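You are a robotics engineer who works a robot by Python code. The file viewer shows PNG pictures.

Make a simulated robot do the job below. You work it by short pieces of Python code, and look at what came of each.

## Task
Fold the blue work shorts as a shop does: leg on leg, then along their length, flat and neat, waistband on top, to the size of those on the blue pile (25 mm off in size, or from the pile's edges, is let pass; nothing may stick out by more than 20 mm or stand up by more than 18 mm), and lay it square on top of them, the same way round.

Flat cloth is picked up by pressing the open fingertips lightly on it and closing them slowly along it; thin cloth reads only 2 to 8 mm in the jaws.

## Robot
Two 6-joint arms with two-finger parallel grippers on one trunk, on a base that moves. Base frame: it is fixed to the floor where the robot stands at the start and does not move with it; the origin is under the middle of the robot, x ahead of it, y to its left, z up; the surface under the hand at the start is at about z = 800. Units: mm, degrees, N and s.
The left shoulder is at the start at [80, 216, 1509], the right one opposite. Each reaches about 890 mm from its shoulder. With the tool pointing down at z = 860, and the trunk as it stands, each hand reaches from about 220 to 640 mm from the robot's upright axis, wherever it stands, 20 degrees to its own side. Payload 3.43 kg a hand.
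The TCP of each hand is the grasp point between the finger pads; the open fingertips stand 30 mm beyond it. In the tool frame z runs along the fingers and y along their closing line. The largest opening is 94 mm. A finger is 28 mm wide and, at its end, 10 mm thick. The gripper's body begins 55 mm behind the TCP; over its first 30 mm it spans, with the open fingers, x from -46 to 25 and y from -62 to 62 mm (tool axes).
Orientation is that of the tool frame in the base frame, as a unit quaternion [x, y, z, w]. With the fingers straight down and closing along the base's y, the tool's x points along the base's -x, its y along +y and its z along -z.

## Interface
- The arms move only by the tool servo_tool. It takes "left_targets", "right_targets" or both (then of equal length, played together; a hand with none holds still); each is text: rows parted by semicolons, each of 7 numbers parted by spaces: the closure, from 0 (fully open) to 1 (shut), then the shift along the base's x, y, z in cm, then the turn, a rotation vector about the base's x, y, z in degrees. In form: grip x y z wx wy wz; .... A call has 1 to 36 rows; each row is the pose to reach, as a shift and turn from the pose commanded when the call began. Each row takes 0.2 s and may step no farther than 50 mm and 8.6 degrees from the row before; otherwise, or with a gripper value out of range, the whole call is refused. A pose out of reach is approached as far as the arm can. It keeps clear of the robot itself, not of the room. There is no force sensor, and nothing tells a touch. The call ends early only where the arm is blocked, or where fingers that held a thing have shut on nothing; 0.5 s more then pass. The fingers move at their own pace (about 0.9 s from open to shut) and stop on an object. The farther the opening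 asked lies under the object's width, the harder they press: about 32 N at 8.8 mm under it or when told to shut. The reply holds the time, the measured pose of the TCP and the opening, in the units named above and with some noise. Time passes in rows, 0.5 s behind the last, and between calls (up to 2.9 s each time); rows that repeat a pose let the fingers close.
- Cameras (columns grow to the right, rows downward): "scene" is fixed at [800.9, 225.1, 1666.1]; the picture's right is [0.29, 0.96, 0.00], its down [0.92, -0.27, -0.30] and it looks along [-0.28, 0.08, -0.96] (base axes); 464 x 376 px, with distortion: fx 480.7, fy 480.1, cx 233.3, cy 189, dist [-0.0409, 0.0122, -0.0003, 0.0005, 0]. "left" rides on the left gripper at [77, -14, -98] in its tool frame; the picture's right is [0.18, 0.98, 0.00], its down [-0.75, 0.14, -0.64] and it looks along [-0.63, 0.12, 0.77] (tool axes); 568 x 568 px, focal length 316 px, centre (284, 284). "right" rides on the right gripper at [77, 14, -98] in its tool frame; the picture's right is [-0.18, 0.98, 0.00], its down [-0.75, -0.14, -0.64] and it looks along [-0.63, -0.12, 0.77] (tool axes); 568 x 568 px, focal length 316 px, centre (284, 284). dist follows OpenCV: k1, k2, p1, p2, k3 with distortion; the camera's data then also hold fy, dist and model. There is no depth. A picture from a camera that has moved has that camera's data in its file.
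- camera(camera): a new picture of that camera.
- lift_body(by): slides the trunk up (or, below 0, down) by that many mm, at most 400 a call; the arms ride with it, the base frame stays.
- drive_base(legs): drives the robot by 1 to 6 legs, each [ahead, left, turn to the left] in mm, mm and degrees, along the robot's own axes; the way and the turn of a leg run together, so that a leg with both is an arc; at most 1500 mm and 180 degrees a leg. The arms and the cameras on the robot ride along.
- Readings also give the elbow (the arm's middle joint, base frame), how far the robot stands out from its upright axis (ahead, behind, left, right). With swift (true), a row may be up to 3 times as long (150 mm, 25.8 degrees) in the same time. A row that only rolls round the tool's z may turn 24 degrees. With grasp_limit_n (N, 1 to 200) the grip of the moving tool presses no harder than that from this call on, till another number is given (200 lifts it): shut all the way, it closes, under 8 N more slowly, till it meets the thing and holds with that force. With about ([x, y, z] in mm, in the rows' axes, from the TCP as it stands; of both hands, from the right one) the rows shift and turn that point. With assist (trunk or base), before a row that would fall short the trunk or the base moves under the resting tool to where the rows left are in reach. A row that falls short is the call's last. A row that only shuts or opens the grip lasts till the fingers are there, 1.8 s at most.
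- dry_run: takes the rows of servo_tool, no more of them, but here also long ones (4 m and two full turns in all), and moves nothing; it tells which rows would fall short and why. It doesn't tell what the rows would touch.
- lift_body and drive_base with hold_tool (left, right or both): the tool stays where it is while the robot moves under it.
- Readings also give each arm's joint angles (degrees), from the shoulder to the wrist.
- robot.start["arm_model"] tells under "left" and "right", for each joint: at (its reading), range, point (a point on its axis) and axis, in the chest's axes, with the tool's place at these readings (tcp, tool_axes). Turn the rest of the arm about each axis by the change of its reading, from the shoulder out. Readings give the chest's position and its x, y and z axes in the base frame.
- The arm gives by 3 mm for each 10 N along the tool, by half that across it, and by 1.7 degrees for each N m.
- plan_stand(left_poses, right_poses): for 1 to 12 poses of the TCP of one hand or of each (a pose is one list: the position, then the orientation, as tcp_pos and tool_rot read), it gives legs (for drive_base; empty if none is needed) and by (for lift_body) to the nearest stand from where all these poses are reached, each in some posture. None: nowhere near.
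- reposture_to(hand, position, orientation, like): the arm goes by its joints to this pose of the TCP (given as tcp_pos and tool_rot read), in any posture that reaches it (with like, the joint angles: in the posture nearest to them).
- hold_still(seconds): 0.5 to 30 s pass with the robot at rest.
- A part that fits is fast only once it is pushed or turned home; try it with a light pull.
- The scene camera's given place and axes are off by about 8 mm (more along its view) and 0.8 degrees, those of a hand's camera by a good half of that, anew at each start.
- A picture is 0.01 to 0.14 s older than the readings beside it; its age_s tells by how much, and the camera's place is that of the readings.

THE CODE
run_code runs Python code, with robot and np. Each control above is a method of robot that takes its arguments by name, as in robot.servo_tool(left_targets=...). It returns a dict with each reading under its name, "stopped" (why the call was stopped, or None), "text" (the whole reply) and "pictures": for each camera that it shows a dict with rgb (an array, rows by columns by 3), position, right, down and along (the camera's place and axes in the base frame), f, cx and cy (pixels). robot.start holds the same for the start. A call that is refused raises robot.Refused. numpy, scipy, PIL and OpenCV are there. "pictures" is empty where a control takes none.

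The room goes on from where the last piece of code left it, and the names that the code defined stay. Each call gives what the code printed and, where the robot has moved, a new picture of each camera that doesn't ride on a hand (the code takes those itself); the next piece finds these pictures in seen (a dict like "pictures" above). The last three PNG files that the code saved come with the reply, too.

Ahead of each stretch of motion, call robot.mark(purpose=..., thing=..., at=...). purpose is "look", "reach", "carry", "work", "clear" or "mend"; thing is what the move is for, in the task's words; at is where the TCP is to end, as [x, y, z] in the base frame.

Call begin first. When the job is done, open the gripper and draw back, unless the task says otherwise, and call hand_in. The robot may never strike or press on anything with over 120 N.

Request:
begin()

```text
The code runs in /workdir/runs/start0.
time: 0.0
left_tcp_pos: [475.3, 425.1, 1062.6]
left_tool_rot: [0.0, 1.0, -0.001, -0.001]
left_width: 94.0
left_joint angles: [27.9, 17.1, 0.0, 96.7, 0.0, -114.0, -28.0]
left_elbow: [206.0, 282.0, 1173.0]
right_tcp_pos: [608.2, -33.4, 1072.5]
right_tool_rot: [0.0, 1.0, 0.0, 0.0]
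right_width: 94.0
right_joint angles: [-19.0, 35.7, 0.0, 68.5, 0.0, -104.2, 19.0]
right_elbow: [308.0, -137.0, 1236.0]
trunk travel left (down, up): [-840.0, 0.0]
robot x, y, heading: [1.2, 0.3, -0.3]
stands out: [660.0, 330.0, 490.0, 300.0]
chest position: [0.4, 0.1, 1508.4]
chest axes: [[1.0, 0.0, -0.0003], [0.0, 1.0, -0.0001], [0.0003, 0.0001, 1.0]]
at 0 s; pictures: scene
```

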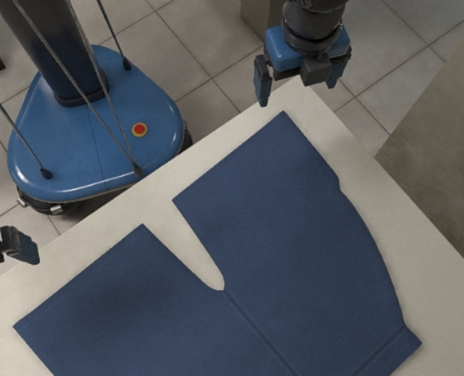

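```python
from PIL import Image
import cv2, json
print(robot.start.keys())
for k,v in robot.start.items():
    if k not in('pictures',): print(k, v)
P={}
for c in ['scene','left','right']:
    r=robot.camera(camera=c)
    p=r['pictures'][c]; P[c]=p
    print(c,{k:v for k,v in p.items() if k!='rgb'})
    im=Image.fromarray(p['rgb'])
    im=im.resize((im.width*2,im.height*2),Image.LANCZOS)
    im.save(f'{c}.png')
```

```text
dict_keys(['stopped', 'text', 'time', 'left_tcp_pos', 'left_tool_rot', 'left_width', 'left_joint angles', 'left_elbow', 'right_tcp_pos', 'right_tool_rot', 'right_width', 'right_joint angles', 'right_elbow', 'trunk travel left (down, up)', 'robot x, y, heading', 'stands out', 'chest position', 'chest axes', 'pictures', 'arm_model'])
stopped None
text time: 0.0
left_tcp_pos: [475.3, 425.1, 1062.6]
left_tool_rot: [0.0, 1.0, -0.001, -0.001]
left_width: 94.0
left_joint angles: [27.9, 17.1, 0.0, 96.7, 0.0, -114.0, -28.0]
left_elbow: [206.0, 282.0, 1173.0]
right_tcp_pos: [608.2, -33.4, 1072.5]
right_tool_rot: [0.0, 1.0, 0.0, 0.0]
right_width: 94.0
right_joint angles: [-19.0, 35.7, 0.0, 68.5, 0.0, -104.2, 19.0]
right_elbow: [308.0, -137.0, 1236.0]
trunk travel left (down, up): [-840.0, 0.0]
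robot x, y, heading: [1.2, 0.3, -0.3]
stands out: [660.0, 330.0, 490.0, 300.0]
chest position: [0.4, 0.1, 1508.4]
chest axes: [[1.0, 0.0, -0.0003], [0.0, 1.0, -0.0001], [0.0003, 0.0001, 1.0]]
time 0.0
left_tcp_pos [475.3, 425.1, 1062.6]
left_tool_rot [0.0, 1.0, -0.001, -0.001]
left_width 94.0
left_joint angles [27.9, 17.1, 0.0, 96.7, 0.0, -114.0, -28.0]
left_elbow [206.0, 282.0, 1173.0]
right_tcp_pos [608.2, -33.4, 1072.5]
right_tool_rot [0.0, 1.0, 0.0, 0.0]
right_width 94.0
right_joint angles [-19.0, 35.7, 0.0, 68.5, 0.0, -104.2, 19.0]
right_elbow [308.0, -137.0, 1236.0]
trunk travel left (down, up) [-840.0, 0.0]
robot x, y, heading [1.2, 0.3, -0.3]
stands out [660.0, 330.0, 490.0, 300.0]
chest position [0.4, 0.1, 1508.4]
chest axes [[1.0, 0.0, -0.0003], [0.0, 1.0, -0.0001], [0.0003, 0.0001, 1.0]]
arm_model {'left': {'at': [27.93, 17.14, 0.0, 96.74, 0.01, -114.01, -27.96], 'range': [[-107.0, 107.0], [-66.0, 124.0], [0.0, 0.0], [2.0, 147.0], [-164.0, 164.0], [-115.0, 115.0], [-172.0, 172.0]], 'point': [[79.6, 215.5, 102.1], [79.6, 215.5, 0.2], [107.9, 230.5, -103.6], [205.3, 282.1, -335.1], [300.7, 332.7, -327.8], [475.1, 425.1, -240.3], [475.0, 425.1, -310.3]], 'axis': [[-0.0003, -0.0001, 1.0], [0.4684, -0.8835, 0.0], [0.0, 0.0, 0.0], [0.4684, -0.8835, 0.0], [-0.8078, -0.4282, -0.4051], [0.4683, -0.8836, 0.0002], [0.0016, 0.001, 1.0]], 'slides': [False, False, False, False, False, False, False], 'tcp': [474.8, 424.9, -445.3], 'tool_axes': [[-1.0, 0.0006, 0.0016], [0.0006, 1.0, -0.001], [-0.0016, -0.001, -1.0]]}, 'right': {'at': [-19.04, 35.68, 0.0, 68.52, 0.0, -104.19, 19.02], 'range': [[-107.0, 107.0], [-66.0, 124.0], [0.0, 0.0], [2.0, 147.0], [-164.0, 164.0], [-115.0, 115.0], [-172.0, 172.0]], 'point': [[79.6, -215.8, 102.1], [79.6, -215.8, 0.2], [139.6, -195.1, -88.1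], [307.9, -137.0, -272.5], [409.7, -101.9, -283.4], [607.5, -33.6, -230.4], [607.6, -33.6, -300.4]], 'axis': [[0.0003, 0.0001, -1.0], [0.3262, -0.9453, 0.0], [0.0, 0.0, 0.0], [0.3262, -0.9453, 0.0], [0.9164, 0.3162, 0.2456], [0.3262, -0.9453, 0.0], [0.0004, 0.0001, -1.0]], 'slides': [False, False, False, False, False, False, False], 'tcp': [607.6, -33.6, -435.4], 'tool_axes': [[-1.0, -0.0003, -0.0004], [-0.0003, 1.0, 0.0001], [0.0004, 0.0001, -1.0]]}}
scene {'position': array([ 800.9,  225.1, 1666.1]), 'right': array([0.2869, 0.958 , 0.    ]), 'down': array([ 0.9152, -0.2741, -0.2953]), 'along': array([-0.2829,  0.0847, -0.9554]), 'f': 480.7, 'cx': 233.3, 'cy': 189.0, 'fy': 480.1, 'dist': array([-0.0409,  0.0122, -0.0003,  0.0005,  0.    ]), 'model': 'radial', 'age_s': 0.042}
left {'position': array([ 398.2,  412. , 1160.5]), 'right': array([-1.844e-01,  9.828e-01,  5.000e-04]), 'down': array([0.7556, 0.1413, 0.6396]), 'along': array([ 0.6286,  0.1183, -0.7687]), 'f': 315.5, 'cx': 284.0, 'cy': 284.0, 'age_s': 0.052}
right {'position': array([ 532.5,  -19.5, 1170.3]), 'right': array([1.830e-01, 9.832e-01, 8.000e-04]), 'down': array([ 0.7545, -0.1409,  0.6409]), 'along': array([ 0.6302, -0.1167, -0.7676]), 'f': 315.5, 'cx': 284.0, 'cy': 284.0, 'age_s': 0.043}
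at 0 s; pictures: scene.png, left.png, right.png
```

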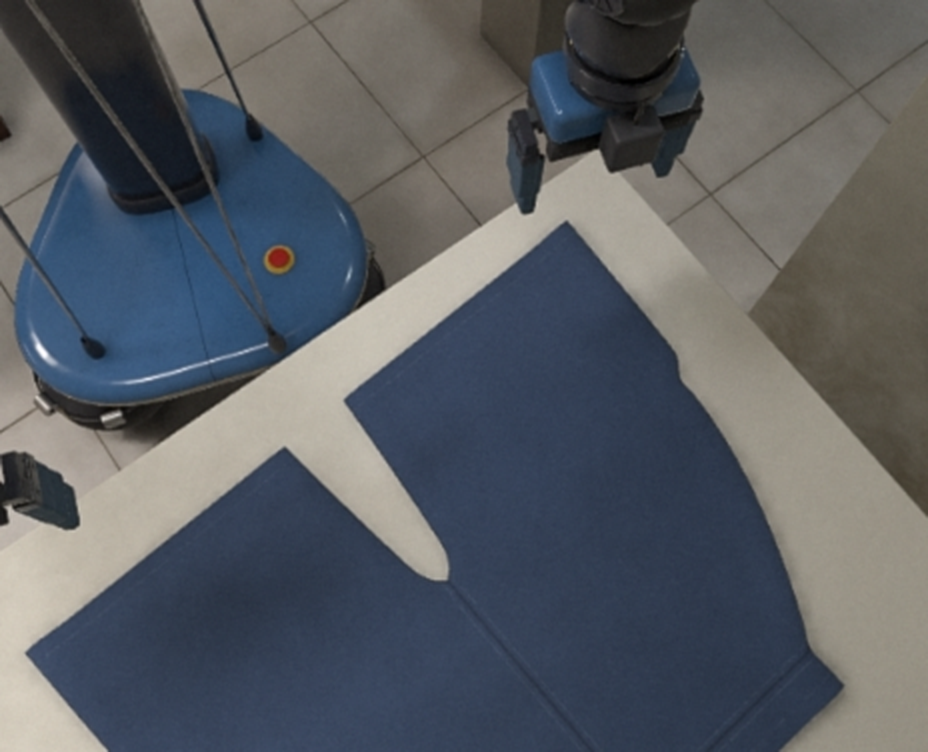

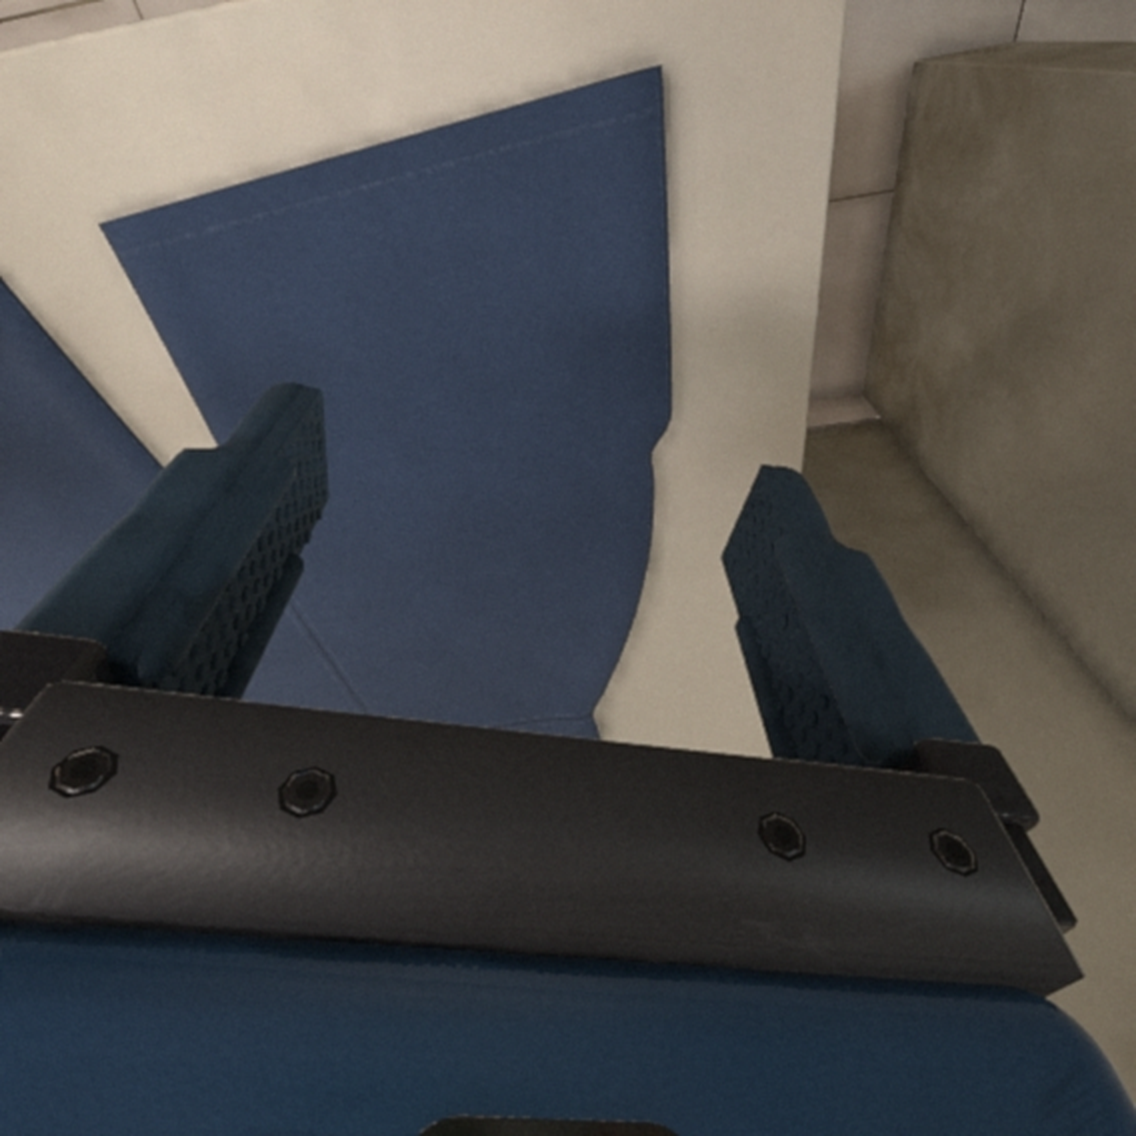

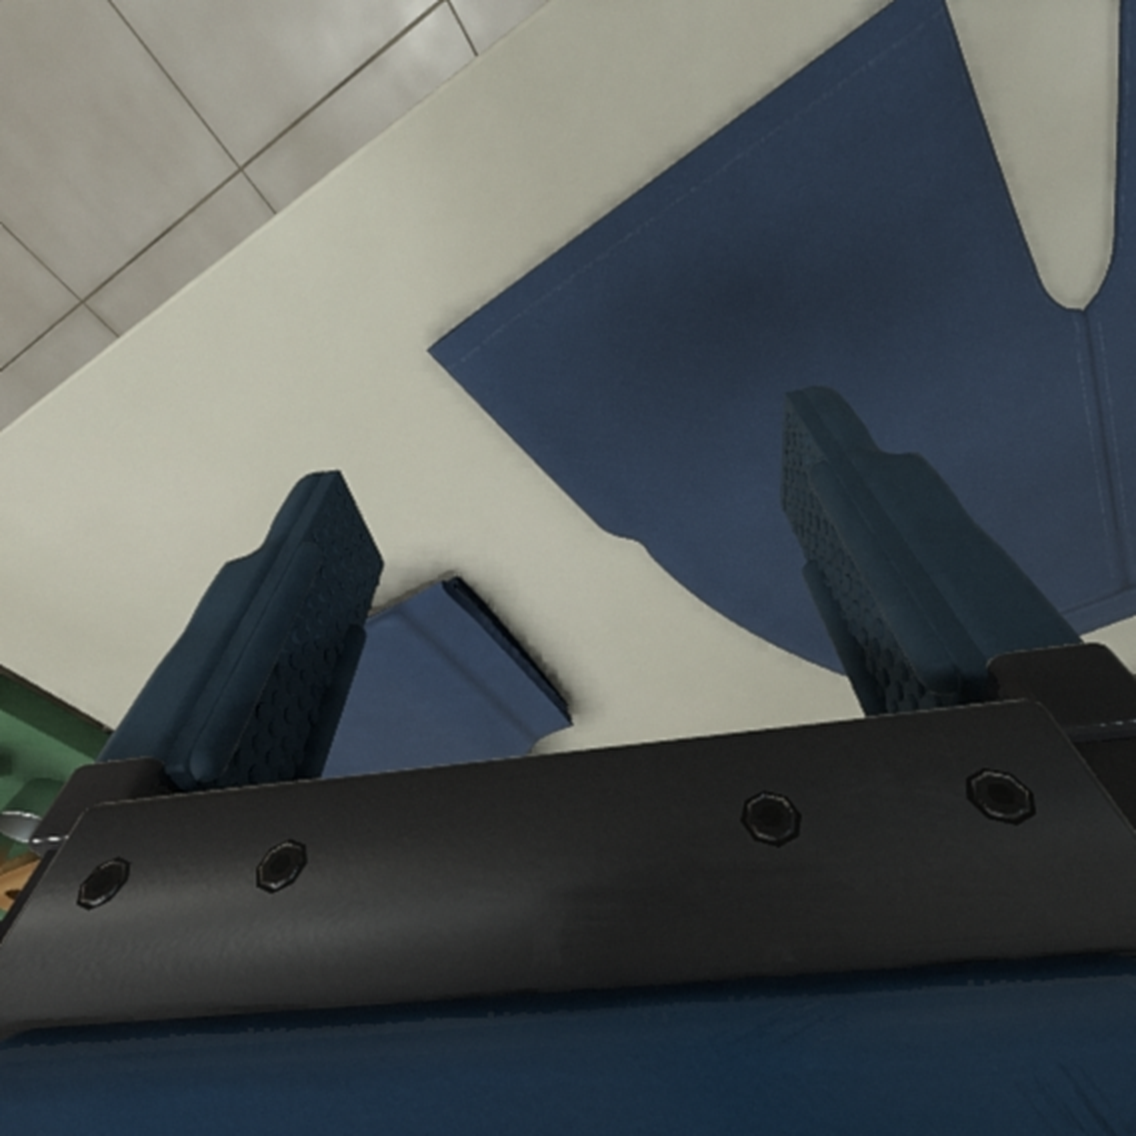

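```python
from scipy.spatial.transform import Rotation as Rot
def proj(p,X):
    X=np.asarray(X,float); d=X-p['position']
    z=d@p['along']; x=(d@p['right'])/z; y=(d@p['down'])/z
    if 'dist' in p:
        k1,k2,p1,p2,k3=p['dist']; r2=x*x+y*y
        s=1+k1*r2+k2*r2**2+k3*r2**3
        x,y=x*s+2*p1*x*y+p2*(r2+2*x*x), y*s+p1*(r2+2*y*y)+2*p2*x*y
    u=p['cx']+p['f']*x; v=p['cy']+p.get('fy',p['f'])*y
    u=np.where(z>1,u,-1e4); v=np.where(z>1,v,-1e4)
    return np.stack([u,v],-1)
def ray(p,u,v):
    K=np.array([[p['f'],0,p['cx']],[0,p.get('fy',p['f']),p['cy']],[0,0,1]])
    n=cv2.undistortPoints(np.array([[[u,v]]],float),K,np.array(p.get('dist',np.zeros(5)),float))[0,0]
    d=p['along']+n[0]*p['right']+n[1]*p['down']
    return d/np.linalg.norm(d)
def bp(p,u,v,z=800):
    d=ray(p,u,v); t=(z-p['position'][2])/d[2]
    return p['position']+t*d
def tri(obs):
    A=np.zeros((3,3));b=np.zeros(3)
    for p,u,v in obs:
        d=ray(p,u,v);M=np.eye(3)-np.outer(d,d);A+=M;b+=M@p['position']
    X=np.linalg.solve(A,b)
    return X,[np.round(proj(p,X)-[u,v],1) for p,u,v in obs]
def ortho(p,z=800,xr=(250,1350),yr=(-650,750),s=0.8,grid=True):
    # up = +x, left = +y
    H=int((xr[1]-xr[0])*s);W=int((yr[1]-yr[0])*s)
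    xs=xr[1]-np.arange(H)/s; ys=yr[1]-np.arange(W)/s
    X,Y=np.meshgrid(xs,ys,indexing='ij')
    uv=proj(p,np.stack([X,Y,np.full_like(X,z)],-1)).astype(np.float32)
    im=cv2.remap(p['rgb'],uv[...,0],uv[...,1],cv2.INTER_CUBIC)
    if grid:
        for x in range(int(np.ceil(xr[0]/100))*100,int(xr[1]),100):
            r=int((xr[1]-x)*s); cv2.line(im,(0,r),(W,r),(255,255,0),1); cv2.putText(im,str(x),(2,r-2),0,0.45,(255,0,0),1)
        for y in range(int(np.ceil(yr[0]/100))*100,int(yr[1]),100):
            c=int((yr[1]-y)*s); cv2.line(im,(c,0),(c,H),(255,255,0),1); cv2.putText(im,str(y),(c+2,12),0,0.45,(255,0,0),1)
    return im
for c in P: Image.fromarray(ortho(P[c])).save(f'o_{c}.png')
print(tri([(P['scene'],567/2,222/2),(P['left'],661/2,66/2)]))
print(tri([(P['scene'],345/2,400/2),(P['left'],101/2,225/2)]))
print(tri([(P['scene'],26/2,653/2),(P['right'],428/2,349/2)]))
print(tri([(P['scene'],446/2,581/2),(P['right'],1080/2,310/2)]))
print(tri([(P['scene'],807/2,645/2),(P['left'],594/2,712/2)]))
```

```text
(array([397.65980069, 457.82477731, 754.24914668]), [array([ 1., -0.]), array([-1.8, -1.3])])
(array([522.22608951, 181.90369035, 778.78966477]), [array([-2.3, -1.2]), array([5.1, 3.8])])
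(array([ 669.04813204, -144.68651975,  767.55790469]), [array([ 4.8, -2.5]), array([-5.8,  3.7])])
(array([710.38267054, 237.61242984, 800.93804674]), [array([ 2.4, -6.5]), array([-10. ,   9.3])])
(array([864.88837955, 521.84219185, 793.31659042]), [array([ 1.5, -0.4]), array([-1.4, -0.5])])
at 0 s; pictures: o_scene.png, o_left.png, o_right.png
```

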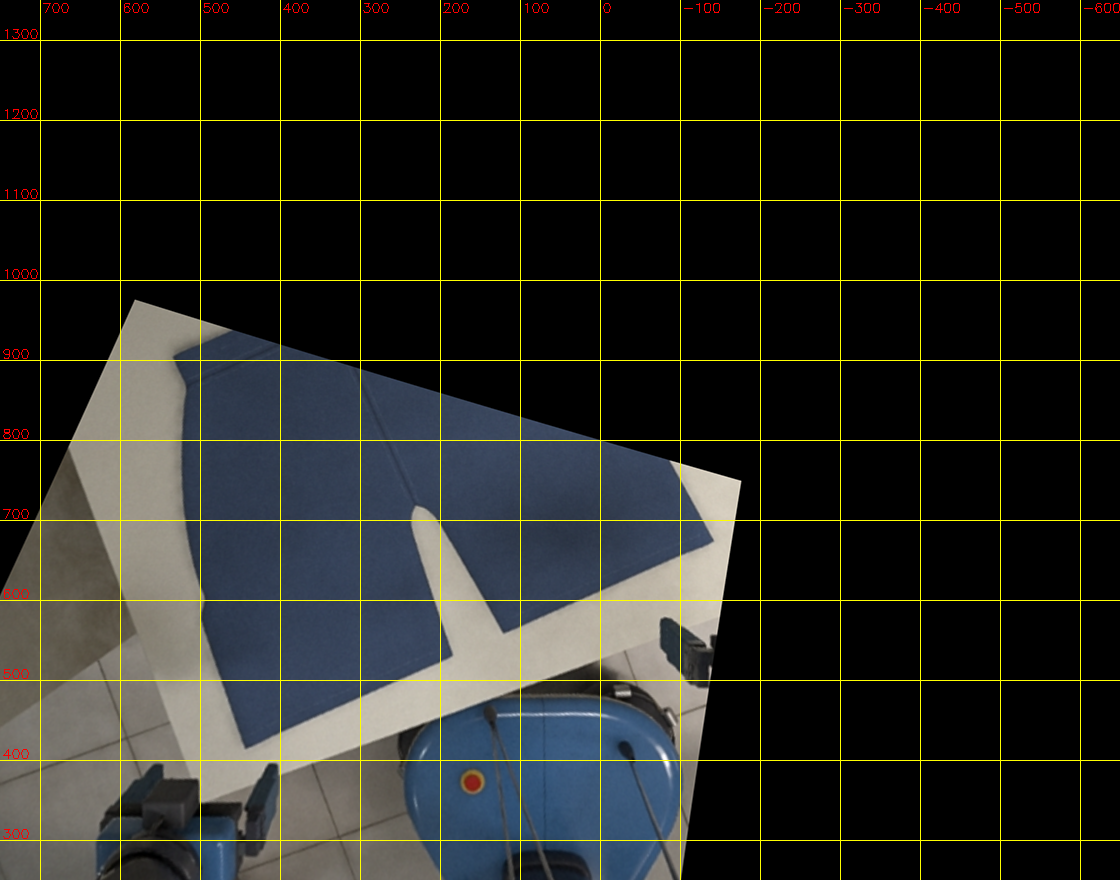

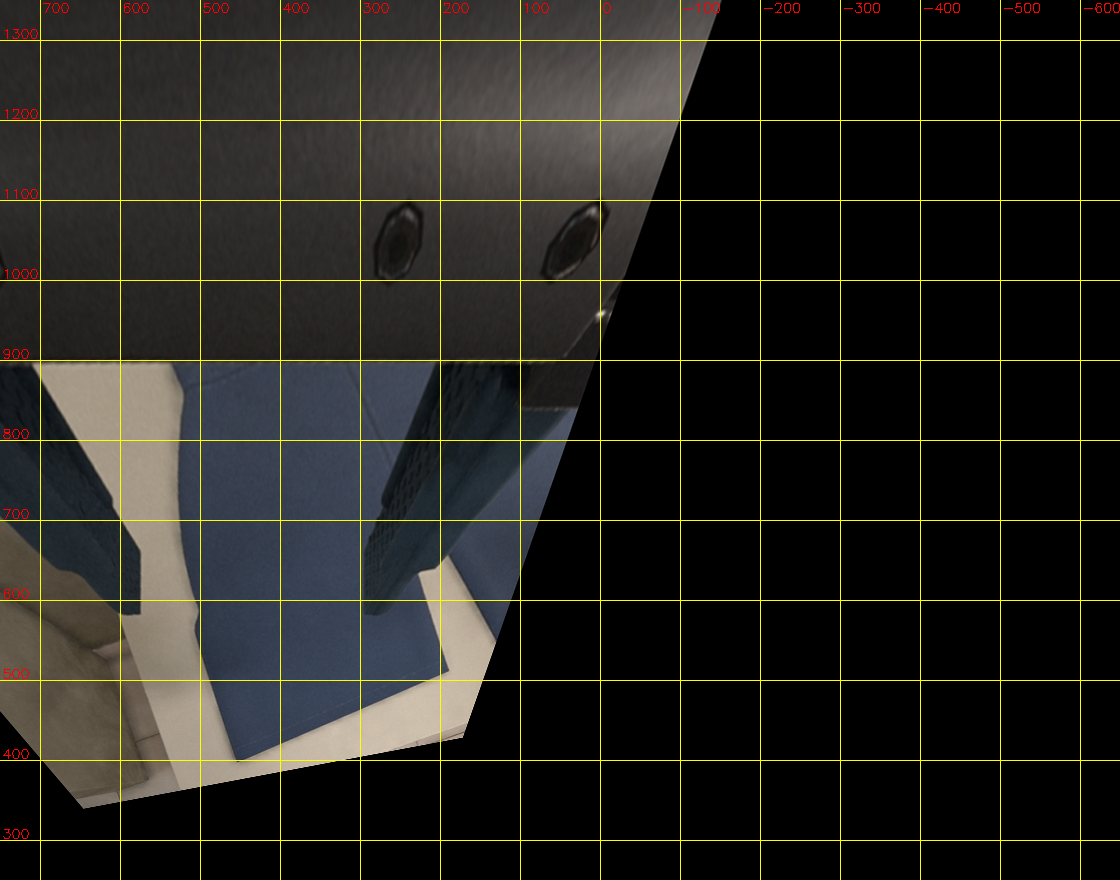

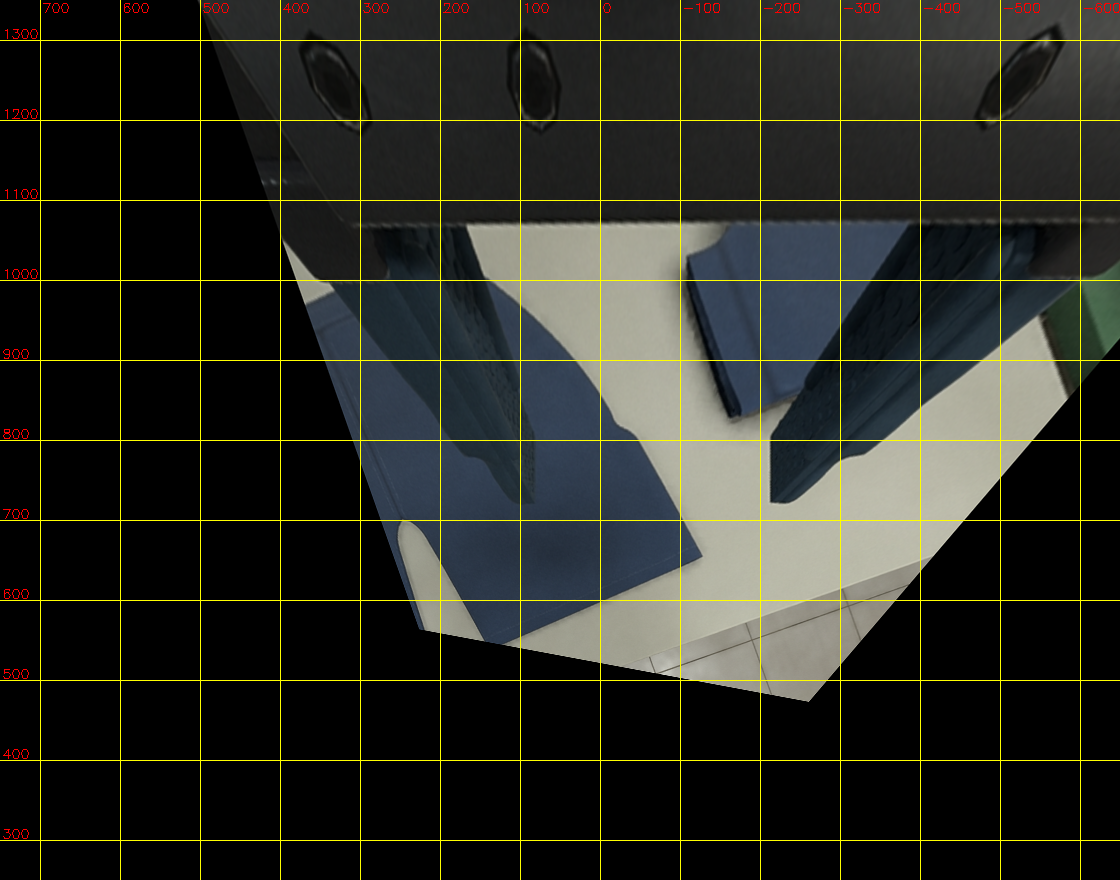

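```python
np.set_printoptions(precision=1,suppress=True,linewidth=160)
L,R_,S=P['left'],P['right'],P['scene']
e=[bp(R_,0,216),bp(R_,275,0),bp(L,0,26),bp(L,120,0)]
print('near edge',e)
print('left edge',bp(L,421.5,0),bp(L,401.5,235))
E=np.array(e)[:,:2]; c=E.mean(0); u_,s_,vt=np.linalg.svd(E-c); n=vt[1]*np.sign(vt[1][0]); print('normal',np.degrees(np.arctan2(n[1],n[0])),c@n,(E-c)@n)
print('LHo',bp(L,330.5,33),'LHi',bp(L,50.5,112.5),'RHo',bp(R_,214,174.5),'crotch',bp(R_,540,155),'waistband low L',bp(L,297,356))
print('box floor',bp(L,432,195,0),bp(L,440,209,0),bp(L,568,360,0),bp(L,403,215,0))
print('scene floor',bp(S,241,15,0),bp(S,263,42,0),bp(S,374,156,0),bp(S,464,40,0))
AM=robot.start['arm_model']
def fk(side,q):
    m=AM[side]; R=np.array(m['tool_axes']).T.copy(); t=np.array(m['tcp'],float); pts=[np.array(x,float) for x in m['point']]
    out=[x.copy() for x in pts]
    for i in range(6,-1,-1):
        a=np.array(m['axis'][i],float)
        if np.linalg.norm(a)<.5: continue
        Q=Rot.from_rotvec(a/np.linalg.norm(a)*np.radians(q[i]-m['at'][i])).as_matrix()
        t=pts[i]+Q@(t-pts[i]); R=Q@R
        for j in range(i+1,7): out[j]=pts[i]+Q@(out[j]-pts[i])
    return t,R,out
for s in('left','right'):
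    t,R,o=fk(s,[0]*7); print(s,t,R.round(2),np.array(o))
print(robot.plan_stand.__doc__)
```

```text
near edge [array([ 656.2, -416.3,  800. ]), array([517.6, -24.4, 800. ]), array([447.5, 166. , 800. ]), array([410.1, 272.7, 800. ])]
left edge [362.8 524.5 800. ] [582.  604.1 800. ]
normal 19.68747334675783 477.97514209678957 [-0.4  1.1 -0.7 -0. ]
LHo [398.3 454.5 800. ] LHi [512.6 190.6 800. ] RHo [ 655.1 -126.4  800. ] crotch [701.7 246.3 800. ] waistband low L [857.5 522.6 800. ]
box floor [ 800.5 1071.8    0. ] [ 849.3 1131.4    0. ] [1616.2 2371.5    0. ] [901.3 997.2   0. ]
scene floor [-401.   617.9    0. ] [-251.8  665.     0. ] [334.5 910.9   0. ] [ -31.3 1452.9   -0. ]
left [  79.9  215.6 -884.7] [[-1. -0.  0.]
 [-0.  1.  0.]
 [-0.  0. -1.]] [[  79.6  215.5  102.1]
 [  79.6  215.5    0.2]
 [  79.6  215.5 -108.4]
 [ 116.7  215.5 -362.1]
 [  79.7  215.6 -463.8]
 [  79.8  215.5 -679.7]
 [  79.9  215.6 -749.7]]
right [  79.8 -215.7 -884.8] [[-1.  0.  0.]
 [ 0.  1.  0.]
 [-0.  0. -1.]] [[  79.6 -215.8  102.1]
 [  79.6 -215.8    0.2]
 [  79.7 -215.8 -108.5]
 [ 116.7 -215.7 -362.2]
 [  79.7 -215.8 -463.9]
 [  79.8 -215.7 -679.8]
 [  79.9 -215.7 -749.8]]
None
at 0 s; pictures: none, as the robot has not moved
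```

```python
TH=np.radians(19.7); U=np.array([np.cos(TH),np.sin(TH),0]); V=np.array([-np.sin(TH),np.cos(TH),0]); Z=np.array([0,0,1.])
def B(u,v,z): return u*U+v*V+z*Z
def T(X): X=np.asarray(X,float); return np.stack([X@U,X@V,X@Z],-1)
R0=Rot.from_quat([0,1,0,0])
def ori(yaw=0,fwd=0,side=0):
    # yaw about z in table frame; fwd: fingers point ahead by that angle (about the closing axis); side: about tool's heading axis
    return Rot.from_euler('z',TH+np.radians(yaw))*Rot.from_euler('x',side,degrees=True)*Rot.from_euler('y',-fwd,degrees=True)*R0
def pose(u,v,z,**k): return [float(a) for a in B(u,v,z)]+[float(a) for a in ori(**k).as_quat()]
def ps(**k):
    try:
        r=robot.plan_stand(**k); print(r['text'])
        if r.get('legs'):
            x,y,h=0,0,0
            for l in r['legs']:
                print('  leg',l)
    except Exception as ex: print('ERR',ex)
ps(left_poses=[pose(1000,190,830)],right_poses=[pose(1030,-170,830)])
ps(left_poses=[pose(1000,190,830,fwd=30)],right_poses=[pose(1030,-170,830,fwd=30)])
ps(left_poses=[pose(1100,190,830)],right_poses=[pose(1100,-170,830)])
ps(left_poses=[pose(550,270,830)],right_poses=[pose(1000,190,830)])
```

```text
legs: [[300.0, 225.0, 0.0], [0.0, 0.0, 15.0]]
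by: -300.0
  leg [300.0, 225.0, 0.0]
  leg [0.0, 0.0, 15.0]
legs: [[300.0, 150.0, 0.0], [0.0, 0.0, 15.0]]
by: -400.0
  leg [300.0, 150.0, 0.0]
  leg [0.0, 0.0, 15.0]
legs: None
by: None
legs: [[225.0, 150.0, 0.0], [0.0, 0.0, 60.0]]
by: -200.0
  leg [225.0, 150.0, 0.0]
  leg [0.0, 0.0, 60.0]
at 0 s; pictures: scene
```

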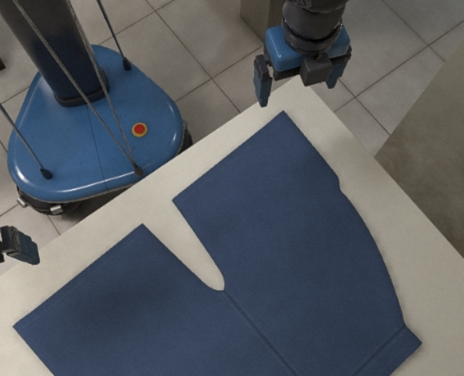

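```python
def ps(**k):
    try:
        r=robot.plan_stand(**k); 
        if r.get('legs'):
            l=np.array(r['legs']).sum(0); print(r['legs'],r['by'],'T',T([l[0],l[1],0]))
        else: print(r['text'].replace('\n',' '))
    except Exception as ex: print('ERR',ex)
for u in (1000,1050,1100,1150,1200,1300): 
    print(u,end=' '); ps(right_poses=[pose(u,-170,830)])
for v in (-1000,-1200,-1400):
    print(v,end=' '); ps(right_poses=[pose(200,v,830)])
im=Image.fromarray(S['rgb']).crop((0,0,240,270)).resize((960,1080),Image.LANCZOS); im.save('a.png')
for nm,uv in dict(rodA=(137.5,172),rodB=(46.5,174),rodC=(127,65),colfoot=(82,105),front=(120,185),estop=(139,129)).items():
    print(nm,[bp(S,*uv,z) for z in (250,330,400)])
```

```text
1000 [[300.0, 150.0, 0.0], [0.0, 0.0, 30.0]] -300.0 T [333.   40.1   0. ]
1050 [[300.0, 75.0, 0.0], [0.0, 0.0, 60.0]] -300.0 T [307.7 -30.5   0. ]
1100 [[375.0, -75.0, 0.0], [0.0, 0.0, 90.0]] -300.0 T [ 327.8 -197.     0. ]
1150 legs: None by: None
1200 legs: None by: None
1300 legs: None by: None
-1000 [[150.0, -300.0, 0.0]] -200.0 T [  40.1 -333.     0. ]
-1200 [[300.0, -450.0, 0.0]] -200.0 T [ 130.7 -524.8    0. ]
-1400 [[300.0, -675.0, 0.0]] -200.0 T [  54.9 -736.6    0. ]
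rodA [array([242.4,  79.9, 250. ]), array([274. ,  88.1, 330. ]), array([301.6,  95.3, 400. ])]
rodB [array([ 166.5, -196.1,  250. ]), array([ 202.3, -172.3,  330. ]), array([ 233.7, -151.5,  400. ])]
rodC [array([-140.4,  133.1,  250. ]), array([-87.2, 138.3, 330. ]), array([-40.7, 142.9, 400. ])]
colfoot [array([-37.1, -41.9, 250. ]), array([ 10.2, -26.8, 330. ]), array([ 51.6, -13.6, 400. ])]
front [array([268.4,  17.9, 250. ]), array([298.5,  29.6, 330. ]), array([324.8,  39.9, 400. ])]
estop [array([101. , 118.1, 250. ]), array([140.5, 124.2, 330. ]), array([175.1, 129.5, 400. ])]
at 0 s; pictures: scene, a.png
```

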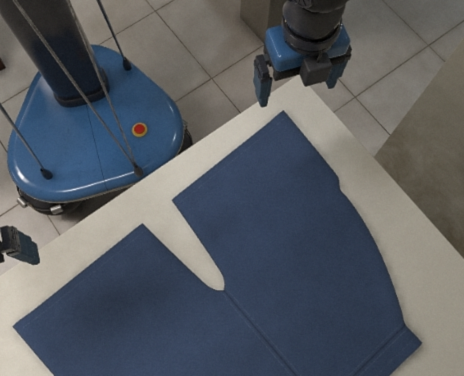

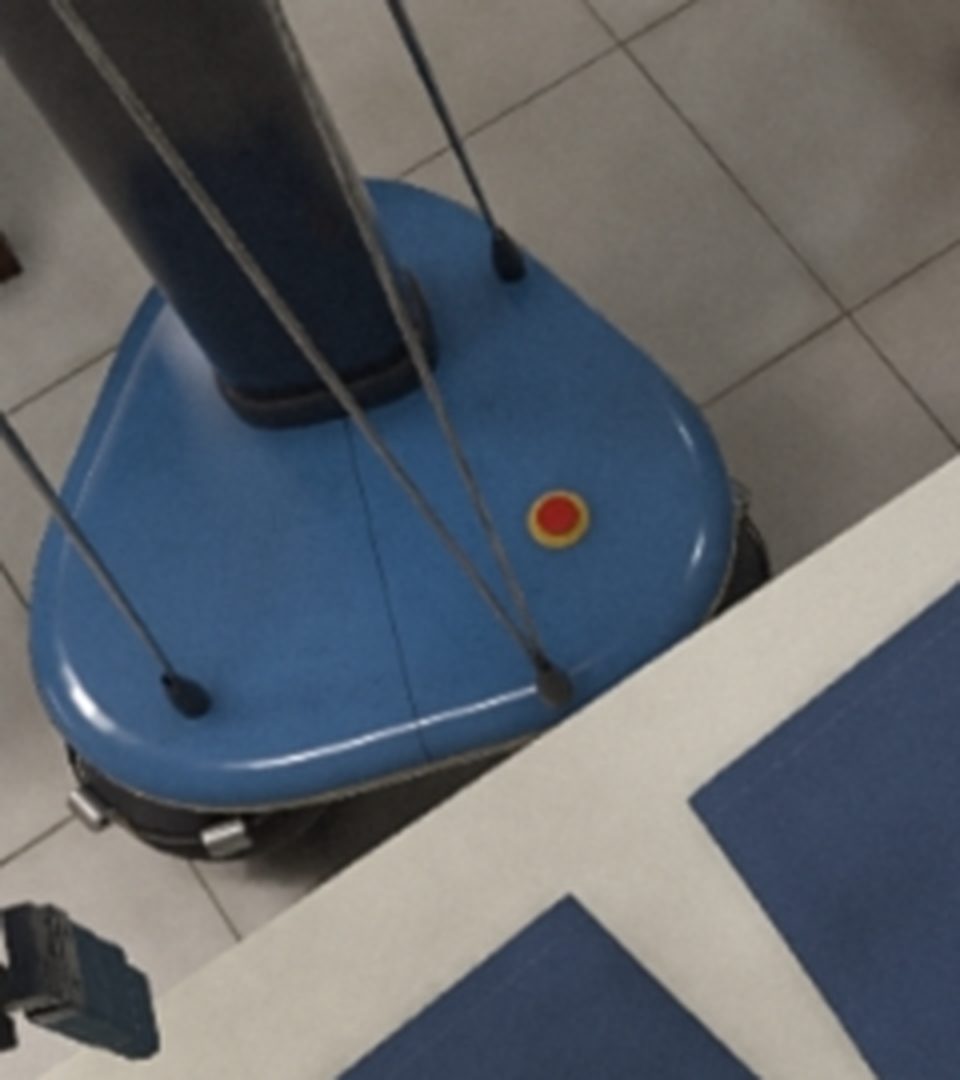

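```python
def avgpic(c,n=6):
    ps_=[robot.camera(camera=c)['pictures'][c] for _ in range(n)]
    p=dict(ps_[-1]); p['rgb']=np.mean([q['rgb'].astype(float) for q in ps_],0).round().astype(np.uint8)
    for k in ('position','right','down','along'): p[k]=np.mean([q[k] for q in ps_],0)
    return p
def gam(a,g=0.6): return (255*(a/255.)**g).astype(np.uint8)
def crop(p,box,s,name,g=0.7):
    Image.fromarray(gam(p['rgb'],g)).crop(box).resize(((box[2]-box[0])*s,(box[3]-box[1])*s),Image.BICUBIC).save(name)
def orthoT(p,z=800,ur=(450,1200),vr=(-800,400),s=1.0,grid=100,g=0.7):
    H=int((ur[1]-ur[0])*s);W=int((vr[1]-vr[0])*s)
    us=ur[1]-np.arange(H)/s; vs=vr[1]-np.arange(W)/s
    A,Bv=np.meshgrid(us,vs,indexing='ij')
    X=A[...,None]*U+Bv[...,None]*V+z*Z
    uv=proj(p,X).astype(np.float32)
    im=np.ascontiguousarray(gam(cv2.remap(p['rgb'],uv[...,0],uv[...,1],cv2.INTER_CUBIC),g))
    if grid:
        ov=im.copy()
        for x in range(int(np.ceil(ur[0]/grid))*grid,int(ur[1]),grid):
            r=int(round((ur[1]-x)*s)); cv2.line(ov,(0,r),(W,r),(255,255,0),1); cv2.putText(im,str(x),(2,r-2),0,0.45,(255,0,0),1); cv2.putText(ov,str(x),(2,r-2),0,0.45,(255,0,0),1)
        for y in range(int(np.ceil(vr[0]/grid))*grid,int(vr[1]),grid):
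            c=int(round((vr[1]-y)*s)); cv2.line(ov,(c,0),(c,H),(255,255,0),1); cv2.putText(im,str(y),(c+2,12),0,0.45,(255,0,0),1); cv2.putText(ov,str(y),(c+2,12),0,0.45,(255,0,0),1)
        im=cv2.addWeighted(im,.6,ov,.4,0)
    return im
def sv(a,n): Image.fromarray(a).save(n)
R0p=avgpic('right'); L0p=avgpic('left'); S0p=avgpic('scene')
crop(R0p,(150,270,310,400),7,'a.png',0.55)
sv(orthoT(R0p,z=825,ur=(600,1050),vr=(-800,-300),s=2,grid=50),'b.png')
```

```text
at 0 s; pictures: a.png, b.png
```

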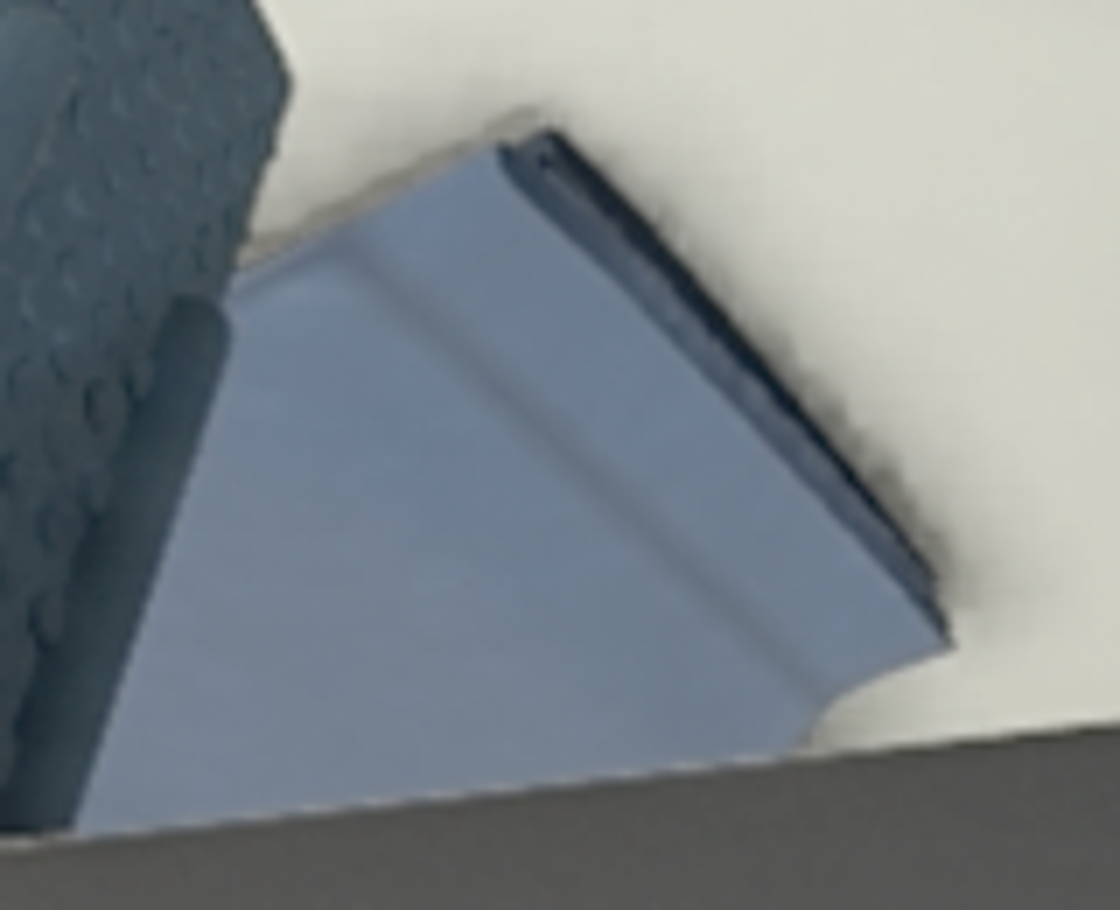

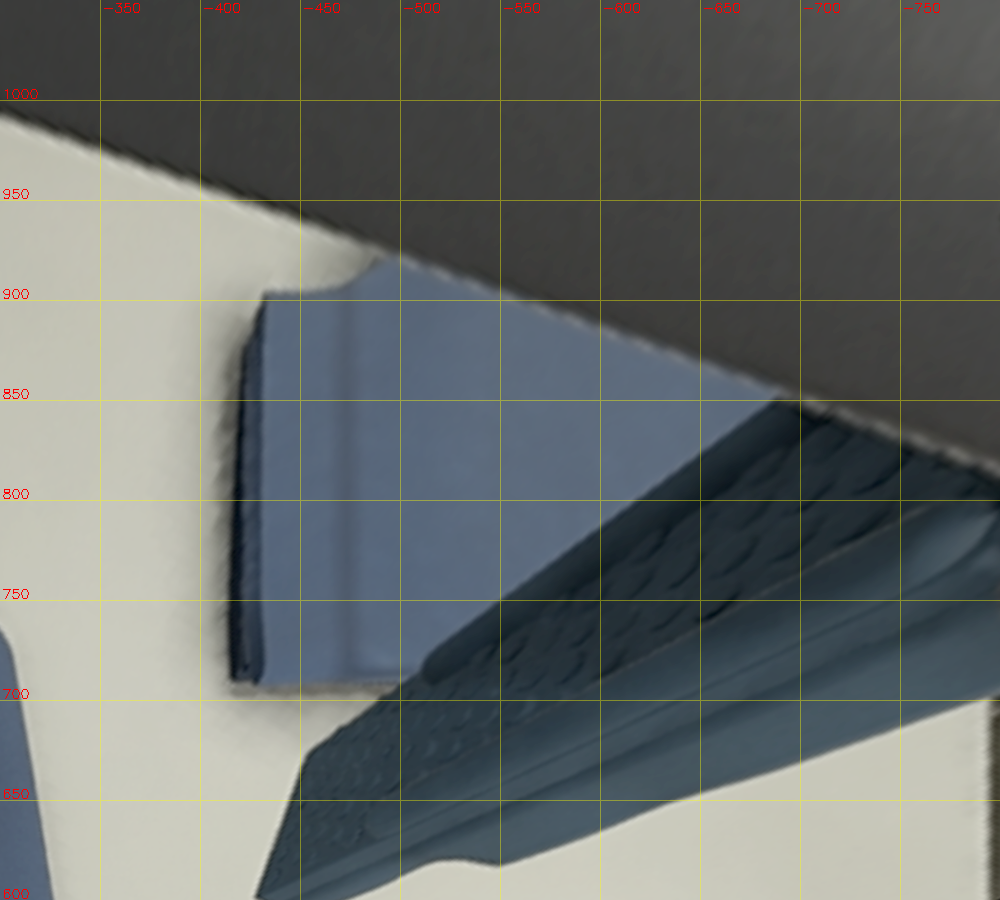

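```python
LU=np.hypot(37.1,362.3); AU=np.arctan2(37.1,362.3); LF=np.hypot(37,317.6); AF=np.arctan2(-37,317.6)
def Ry(a): c,s=np.cos(a),np.sin(a); return np.array([[c,0,s],[0,1,0],[-s,0,c]])
def Rz(a): c,s=np.cos(a),np.sin(a); return np.array([[c,-s,0],[s,c,0],[0,0,1]])
def Rx(a): c,s=np.cos(a),np.sin(a); return np.array([[1,0,0],[0,c,-s],[0,s,c]])
R0m=R0.as_matrix()
def ik(side,t,R):
    # chest frame; returns list of (q7, points)
    sg=1 if side=='left' else -1
    S_=np.array([79.6,215.6*sg,0]); W=t-205*R[:,2]; d=W-S_
    yaw=np.arctan2(d[1],d[0]); r=np.hypot(d[0],d[1]); sols=[]
    for yw,rr in ((yaw,r),(yaw-np.sign(yaw)*np.pi,-r)):
        D=np.hypot(rr,d[2]); c=(D*D-LU*LU-LF*LF)/(2*LU*LF)
        if abs(c)>1: continue
        e=np.arccos(c); a=np.arctan2(rr,-d[2])-np.arctan2(LF*np.sin(e),LU+LF*np.cos(e))
        q2=a-AU; q4=e+AU-AF
        Rb=Rz(yw)@Ry(-(q2+q4)); M=Rb.T@R@R0m.T   # = Rz(a5) Ry(-q6) Rz(a7)
        b=np.arccos(np.clip(M[2,2],-1,1))
        for bb in (b,-b):
            a5=np.arctan2(M[1,2]*np.sign(bb),M[0,2]*np.sign(bb)); a7=np.arctan2(M[2,1]*np.sign(bb),-M[2,0]*np.sign(bb))
            q=np.degrees([yw*sg,q2,0,q4,a5*sg,-bb,a7*sg])
            E=S_+Rz(yw)@np.array([LU*np.sin(a),0,-LU*np.cos(a)])
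            sols.append((q,(S_,E,W,t),D))
    return sols
RNG=np.array(AM['left']['range'])
def marg(q): 
    m=np.minimum(q-RNG[:,0],RNG[:,1]-q); m[2]=999; return m.min()
for s in('left','right'):
    t,R,o=fk(s,[20,30,0,70,25,-80,40]); print([x[0] for x in ik(s,t,R)])
def segd(p1,q1,p2,q2):
    a=p1+np.linspace(0,1,9)[:,None]*(q1-p1); d=q2-p2
    s=np.clip((a-p2)@d/(d@d),0,1); return np.linalg.norm(a-p2-s[:,None]*d,axis=1).min()
def caps(pts,R):
    S_,E,W,t=pts; cam=t+R@np.array([77,0,-98.])
    return [(S_,E,60),(E,W,48),(W,t-75*R[:,2],58),(t-75*R[:,2],t+20*R[:,2],30),(cam,cam-20*R[:,2],28)]
COL=(np.array([-70,0,-900.]),np.array([-70,0,100.]),105)
def toChest(st,t,R):
    u0,v0,ph,H=st; Q=Rz(np.radians(ph)); return Q.T@(t-np.array([u0,v0,H])),Q.T@R
def best(side,st,t,R,flipok=False):
    t,R=toChest(st,t,R); b=None
    for q,pts,D in ik(side,t,R):
        if q[5]>0 and not flipok: continue
        m=min(marg(q),(684-D)/1.5)
        if b is None or m>b[0]: b=(m,q,pts,R)
    return b
def evalpair(st,pl,pr,verbose=False):
    a=best('left',st,*pl); b=best('right',st,*pr)
    if a is None or b is None: 
        if verbose: print('unreach',a is None,b is None)
        return -99,-99
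    ca,cb=caps(a[2],a[3]),caps(b[2],b[3])
    cl=min(segd(x[0],x[1],y[0],y[1])-x[2]-y[2] for x in ca for y in cb)
    cc=min(segd(x[0],x[1],COL[0],COL[1])-x[2]-COL[2] for x in ca[1:]+cb[1:])
    el=min(a[2][1][2],b[2][1][2])+st[3]-800-60
    if verbose: print(a[1].round(),b[1].round(),'m %.0f %.0f arm-arm %.0f col %.0f elbow %.0f'%(a[0],b[0],cl,cc,el))
    return min(a[0],b[0]),min(cl,cc,el)
# orientation in table frame: yaw about z, lean = body leans toward +v (about the u axis), fwd = fingers point toward +u
def oT(yaw=0,lean=0,fwd=0): return Ry(-np.radians(fwd))@Rx(-np.radians(lean))@Rz(np.radians(yaw))@R0m
print(oT(-90,30))
```

```text
[array([ 20.,  30.,   0.,  70.,  25., -80.,  40.]), array([  20.,   30.,    0.,   70., -155.,   80., -140.]), array([-160. ,  -95.2,    0. ,   70. ,  -98.9,  -24.9,  -35.6]), array([-160. ,  -95.2,    0. ,   70. ,   81.1,   24.9,  144.4])]
[array([ 20.,  30.,   0.,  70.,  25., -80.,  40.]), array([  20.,   30.,    0.,   70., -155.,   80., -140.]), array([-160. ,  -95.1,    0. ,   70. ,  -98.9,  -24.9,  -35.6]), array([-160. ,  -95.1,    0. ,   70. ,   81.1,   24.9,  144.4])]
[[-0.   1.   0. ]
 [ 0.9  0.  -0.5]
 [-0.5 -0.  -0.9]]
at 0 s; pictures: none, as the robot has not moved
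```

```python
import itertools
def A3(*a): return np.array(a,float)
def foldpose(s,l0=15,l1=-55,yaw=-90):
    # s 0..1 ; returns hem pose, waist pose (TCP) in table frame
    out=[]
    for a,b,h in ((A3(585,285,800),A3(630,-325,812),270),(A3(960,200,800),A3(988,-185,812),180)):
        th=np.pi*s; tip=a+(b-a)*(1-np.cos(th))/2+Z*h*np.sin(th)
        R=oT(yaw+4,l0+(l1-l0)*s); out.append((tip-30*R[:,2],R))
    return out
import time as _t; t0=_t.time()
res={}
for far in('right','left'):
  for u0,v0,ph,H in itertools.product((300,),range(-600,451,75),(range(0,91,15) if far=='right' else range(-90,1,15)),(1150,1250,1350)):
    st=(u0,v0,ph,H); row=[]
    for s in (0,.25,.5,.75,1):
        hp,wp=foldpose(s)
        m,c=evalpair(st,hp,wp) if far=='right' else evalpair(st,wp,hp)
        row.append(min(m,c/3))
    res[(far,)+st]=np.array(row)
print(_t.time()-t0)
for far in('right','left'):
  for nm,idx in (('all',[0,1,2,3,4]),('first',[0,1,2]),('second',[2,3,4]),('0',[0]),('0,1',[0,1]),('3,4',[3,4]),('4',[4])):
    b=sorted([(v[idx].min(),k) for k,v in res.items() if k[0]==far],reverse=True)[:3]
    print(far,nm,[(round(x,0),k[1:],res[k].round()) for x,k in b])
```

```text
1.5804922580718994
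right all [(np.float64(-99.0), (300, 450, 90, 1350), array([-29., -37., -99., -99., -99.])), (np.float64(-99.0), (300, 450, 90, 1250), array([-29., -30., -99., -99., -99.])), (np.float64(-99.0), (300, 450, 90, 1150), array([-29., -24., -99., -99., -99.]))]
right first [(np.float64(-17.0), (300, 150, 60, 1350), array([ 11., -17., -16., -99., -99.])), (np.float64(-19.0), (300, 75, 75, 1350), array([ 11., -15., -19., -99., -99.])), (np.float64(-20.0), (300, 225, 45, 1350), array([ 13., -20., -14., -99., -99.]))]
right second [(np.float64(-8.0), (300, -525, 60, 1350), array([-99., -99.,  -8.,  -4.,   1.])), (np.float64(-12.0), (300, -600, 90, 1350), array([-99., -99.,   7., -12.,   1.])), (np.float64(-15.0), (300, -525, 75, 1350), array([-99., -99.,   0., -15.,  -1.]))]
right 0 [(np.float64(20.0), (300, 300, 15, 1350), array([ 20., -21., -99., -99., -99.])), (np.float64(17.0), (300, 225, 15, 1350), array([ 17., -25., -30., -99., -99.])), (np.float64(16.0), (300, 225, 30, 1350), array([ 16., -21., -25., -99., -99.]))]
right 0,1 [(np.float64(-9.0), (300, -150, 75, 1350), array([  4.,  -9., -27., -23., -99.])), (np.float64(-10.0), (300, 0, 90, 1350), array([ 12., -10., -25., -99., -99.])), (np.float64(-12.0), (300, -75, 75, 1350), array([ 15., -12., -36., -99., -99.]))]
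right 3,4 [(np.float64(1.0), (300, -600, 60, 1350), array([-99., -99., -99.,   1.,  12.])), (np.float64(1.0), (300, -600, 75, 1350), array([-99., -99., -99.,   1.,   3.])), (np.float64(-4.0), (300, -525, 60, 1350), array([-99., -99.,  -8.,  -4.,   1.]))]
right 4 [(np.float64(12.0), (300, -600, 60, 1350), array([-99., -99., -99.,   1.,  12.])), (np.float64(8.0), (300, -525, 45, 1350), array([-99., -99., -99.,  -9.,   8.])), (np.float64(4.0), (300, -450, 45, 1350), array([-99., -99., -20., -14.,   4.]))]
left all [(np.float64(-37.0), (300, 0, -75, 1150), array([-19., -34., -37., -27., -14.])), (np.int64(-99), (300, 450, 0, 1350), array([-99, -99, -99, -99, -99])), (np.int64(-99), (300, 450, 0, 1250), array([-99, -99, -99, -99, -99]))]
left first [(np.float64(-16.0), (300, 375, -90, 1350), array([-14., -16.,  -9., -99., -99.])), (np.float64(-20.0), (300, 300, -75, 1350), array([-11., -17., -20., -99., -99.])), (np.float64(-21.0), (300, 375, -75, 1350), array([-21., -15., -16., -99., -99.]))]
left second [(np.float64(-18.0), (300, -375, -15, 1250), array([-99., -99., -18., -14.,   9.])), (np.float64(-21.0), (300, -225, -60, 1350), array([-99., -99., -21., -13.,  13.])), (np.float64(-22.0), (300, -150, -75, 1250), array([-99., -19., -22., -14.,   0.]))]
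left 0 [(np.float64(7.0), (300, 450, -45, 1350), array([  7., -23., -99., -99., -99.])), (np.float64(6.0), (300, 450, -30, 1350), array([  6., -99., -99., -99., -99.])), (np.float64(3.0), (300, 150, 0, 1350), array([  3., -25., -99., -99., -99.]))]
left 0,1 [(np.float64(-14.0), (300, 450, -75, 1350), array([-14., -13., -99., -99., -99.])), (np.float64(-16.0), (300, 375, -90, 1350), array([-14., -16.,  -9., -99., -99.])), (np.float64(-17.0), (300, 300, -75, 1350), array([-11., -17., -20., -99., -99.]))]
left 3,4 [(np.float64(-3.0), (300, -225, -45, 1350), array([-99., -99., -29.,  -3.,   7.])), (np.float64(-5.0), (300, -150, -60, 1350), array([-99., -99., -33.,  -5.,  11.])), (np.float64(-9.0), (300, -300, -30, 1250), array([-99., -99., -24.,  -9.,   5.]))]
left 4 [(np.float64(16.0), (300, -300, -45, 1350), array([-99., -99., -22., -18.,  16.])), (np.float64(16.0), (300, -450, -30, 1350), array([-99., -99., -27., -30.,  16.])), (np.float64(14.0), (300, -300, -60, 1350), array([-99., -99.,  -8., -25.,  14.]))]
at 0 s; pictures: none, as the robot has not moved
```

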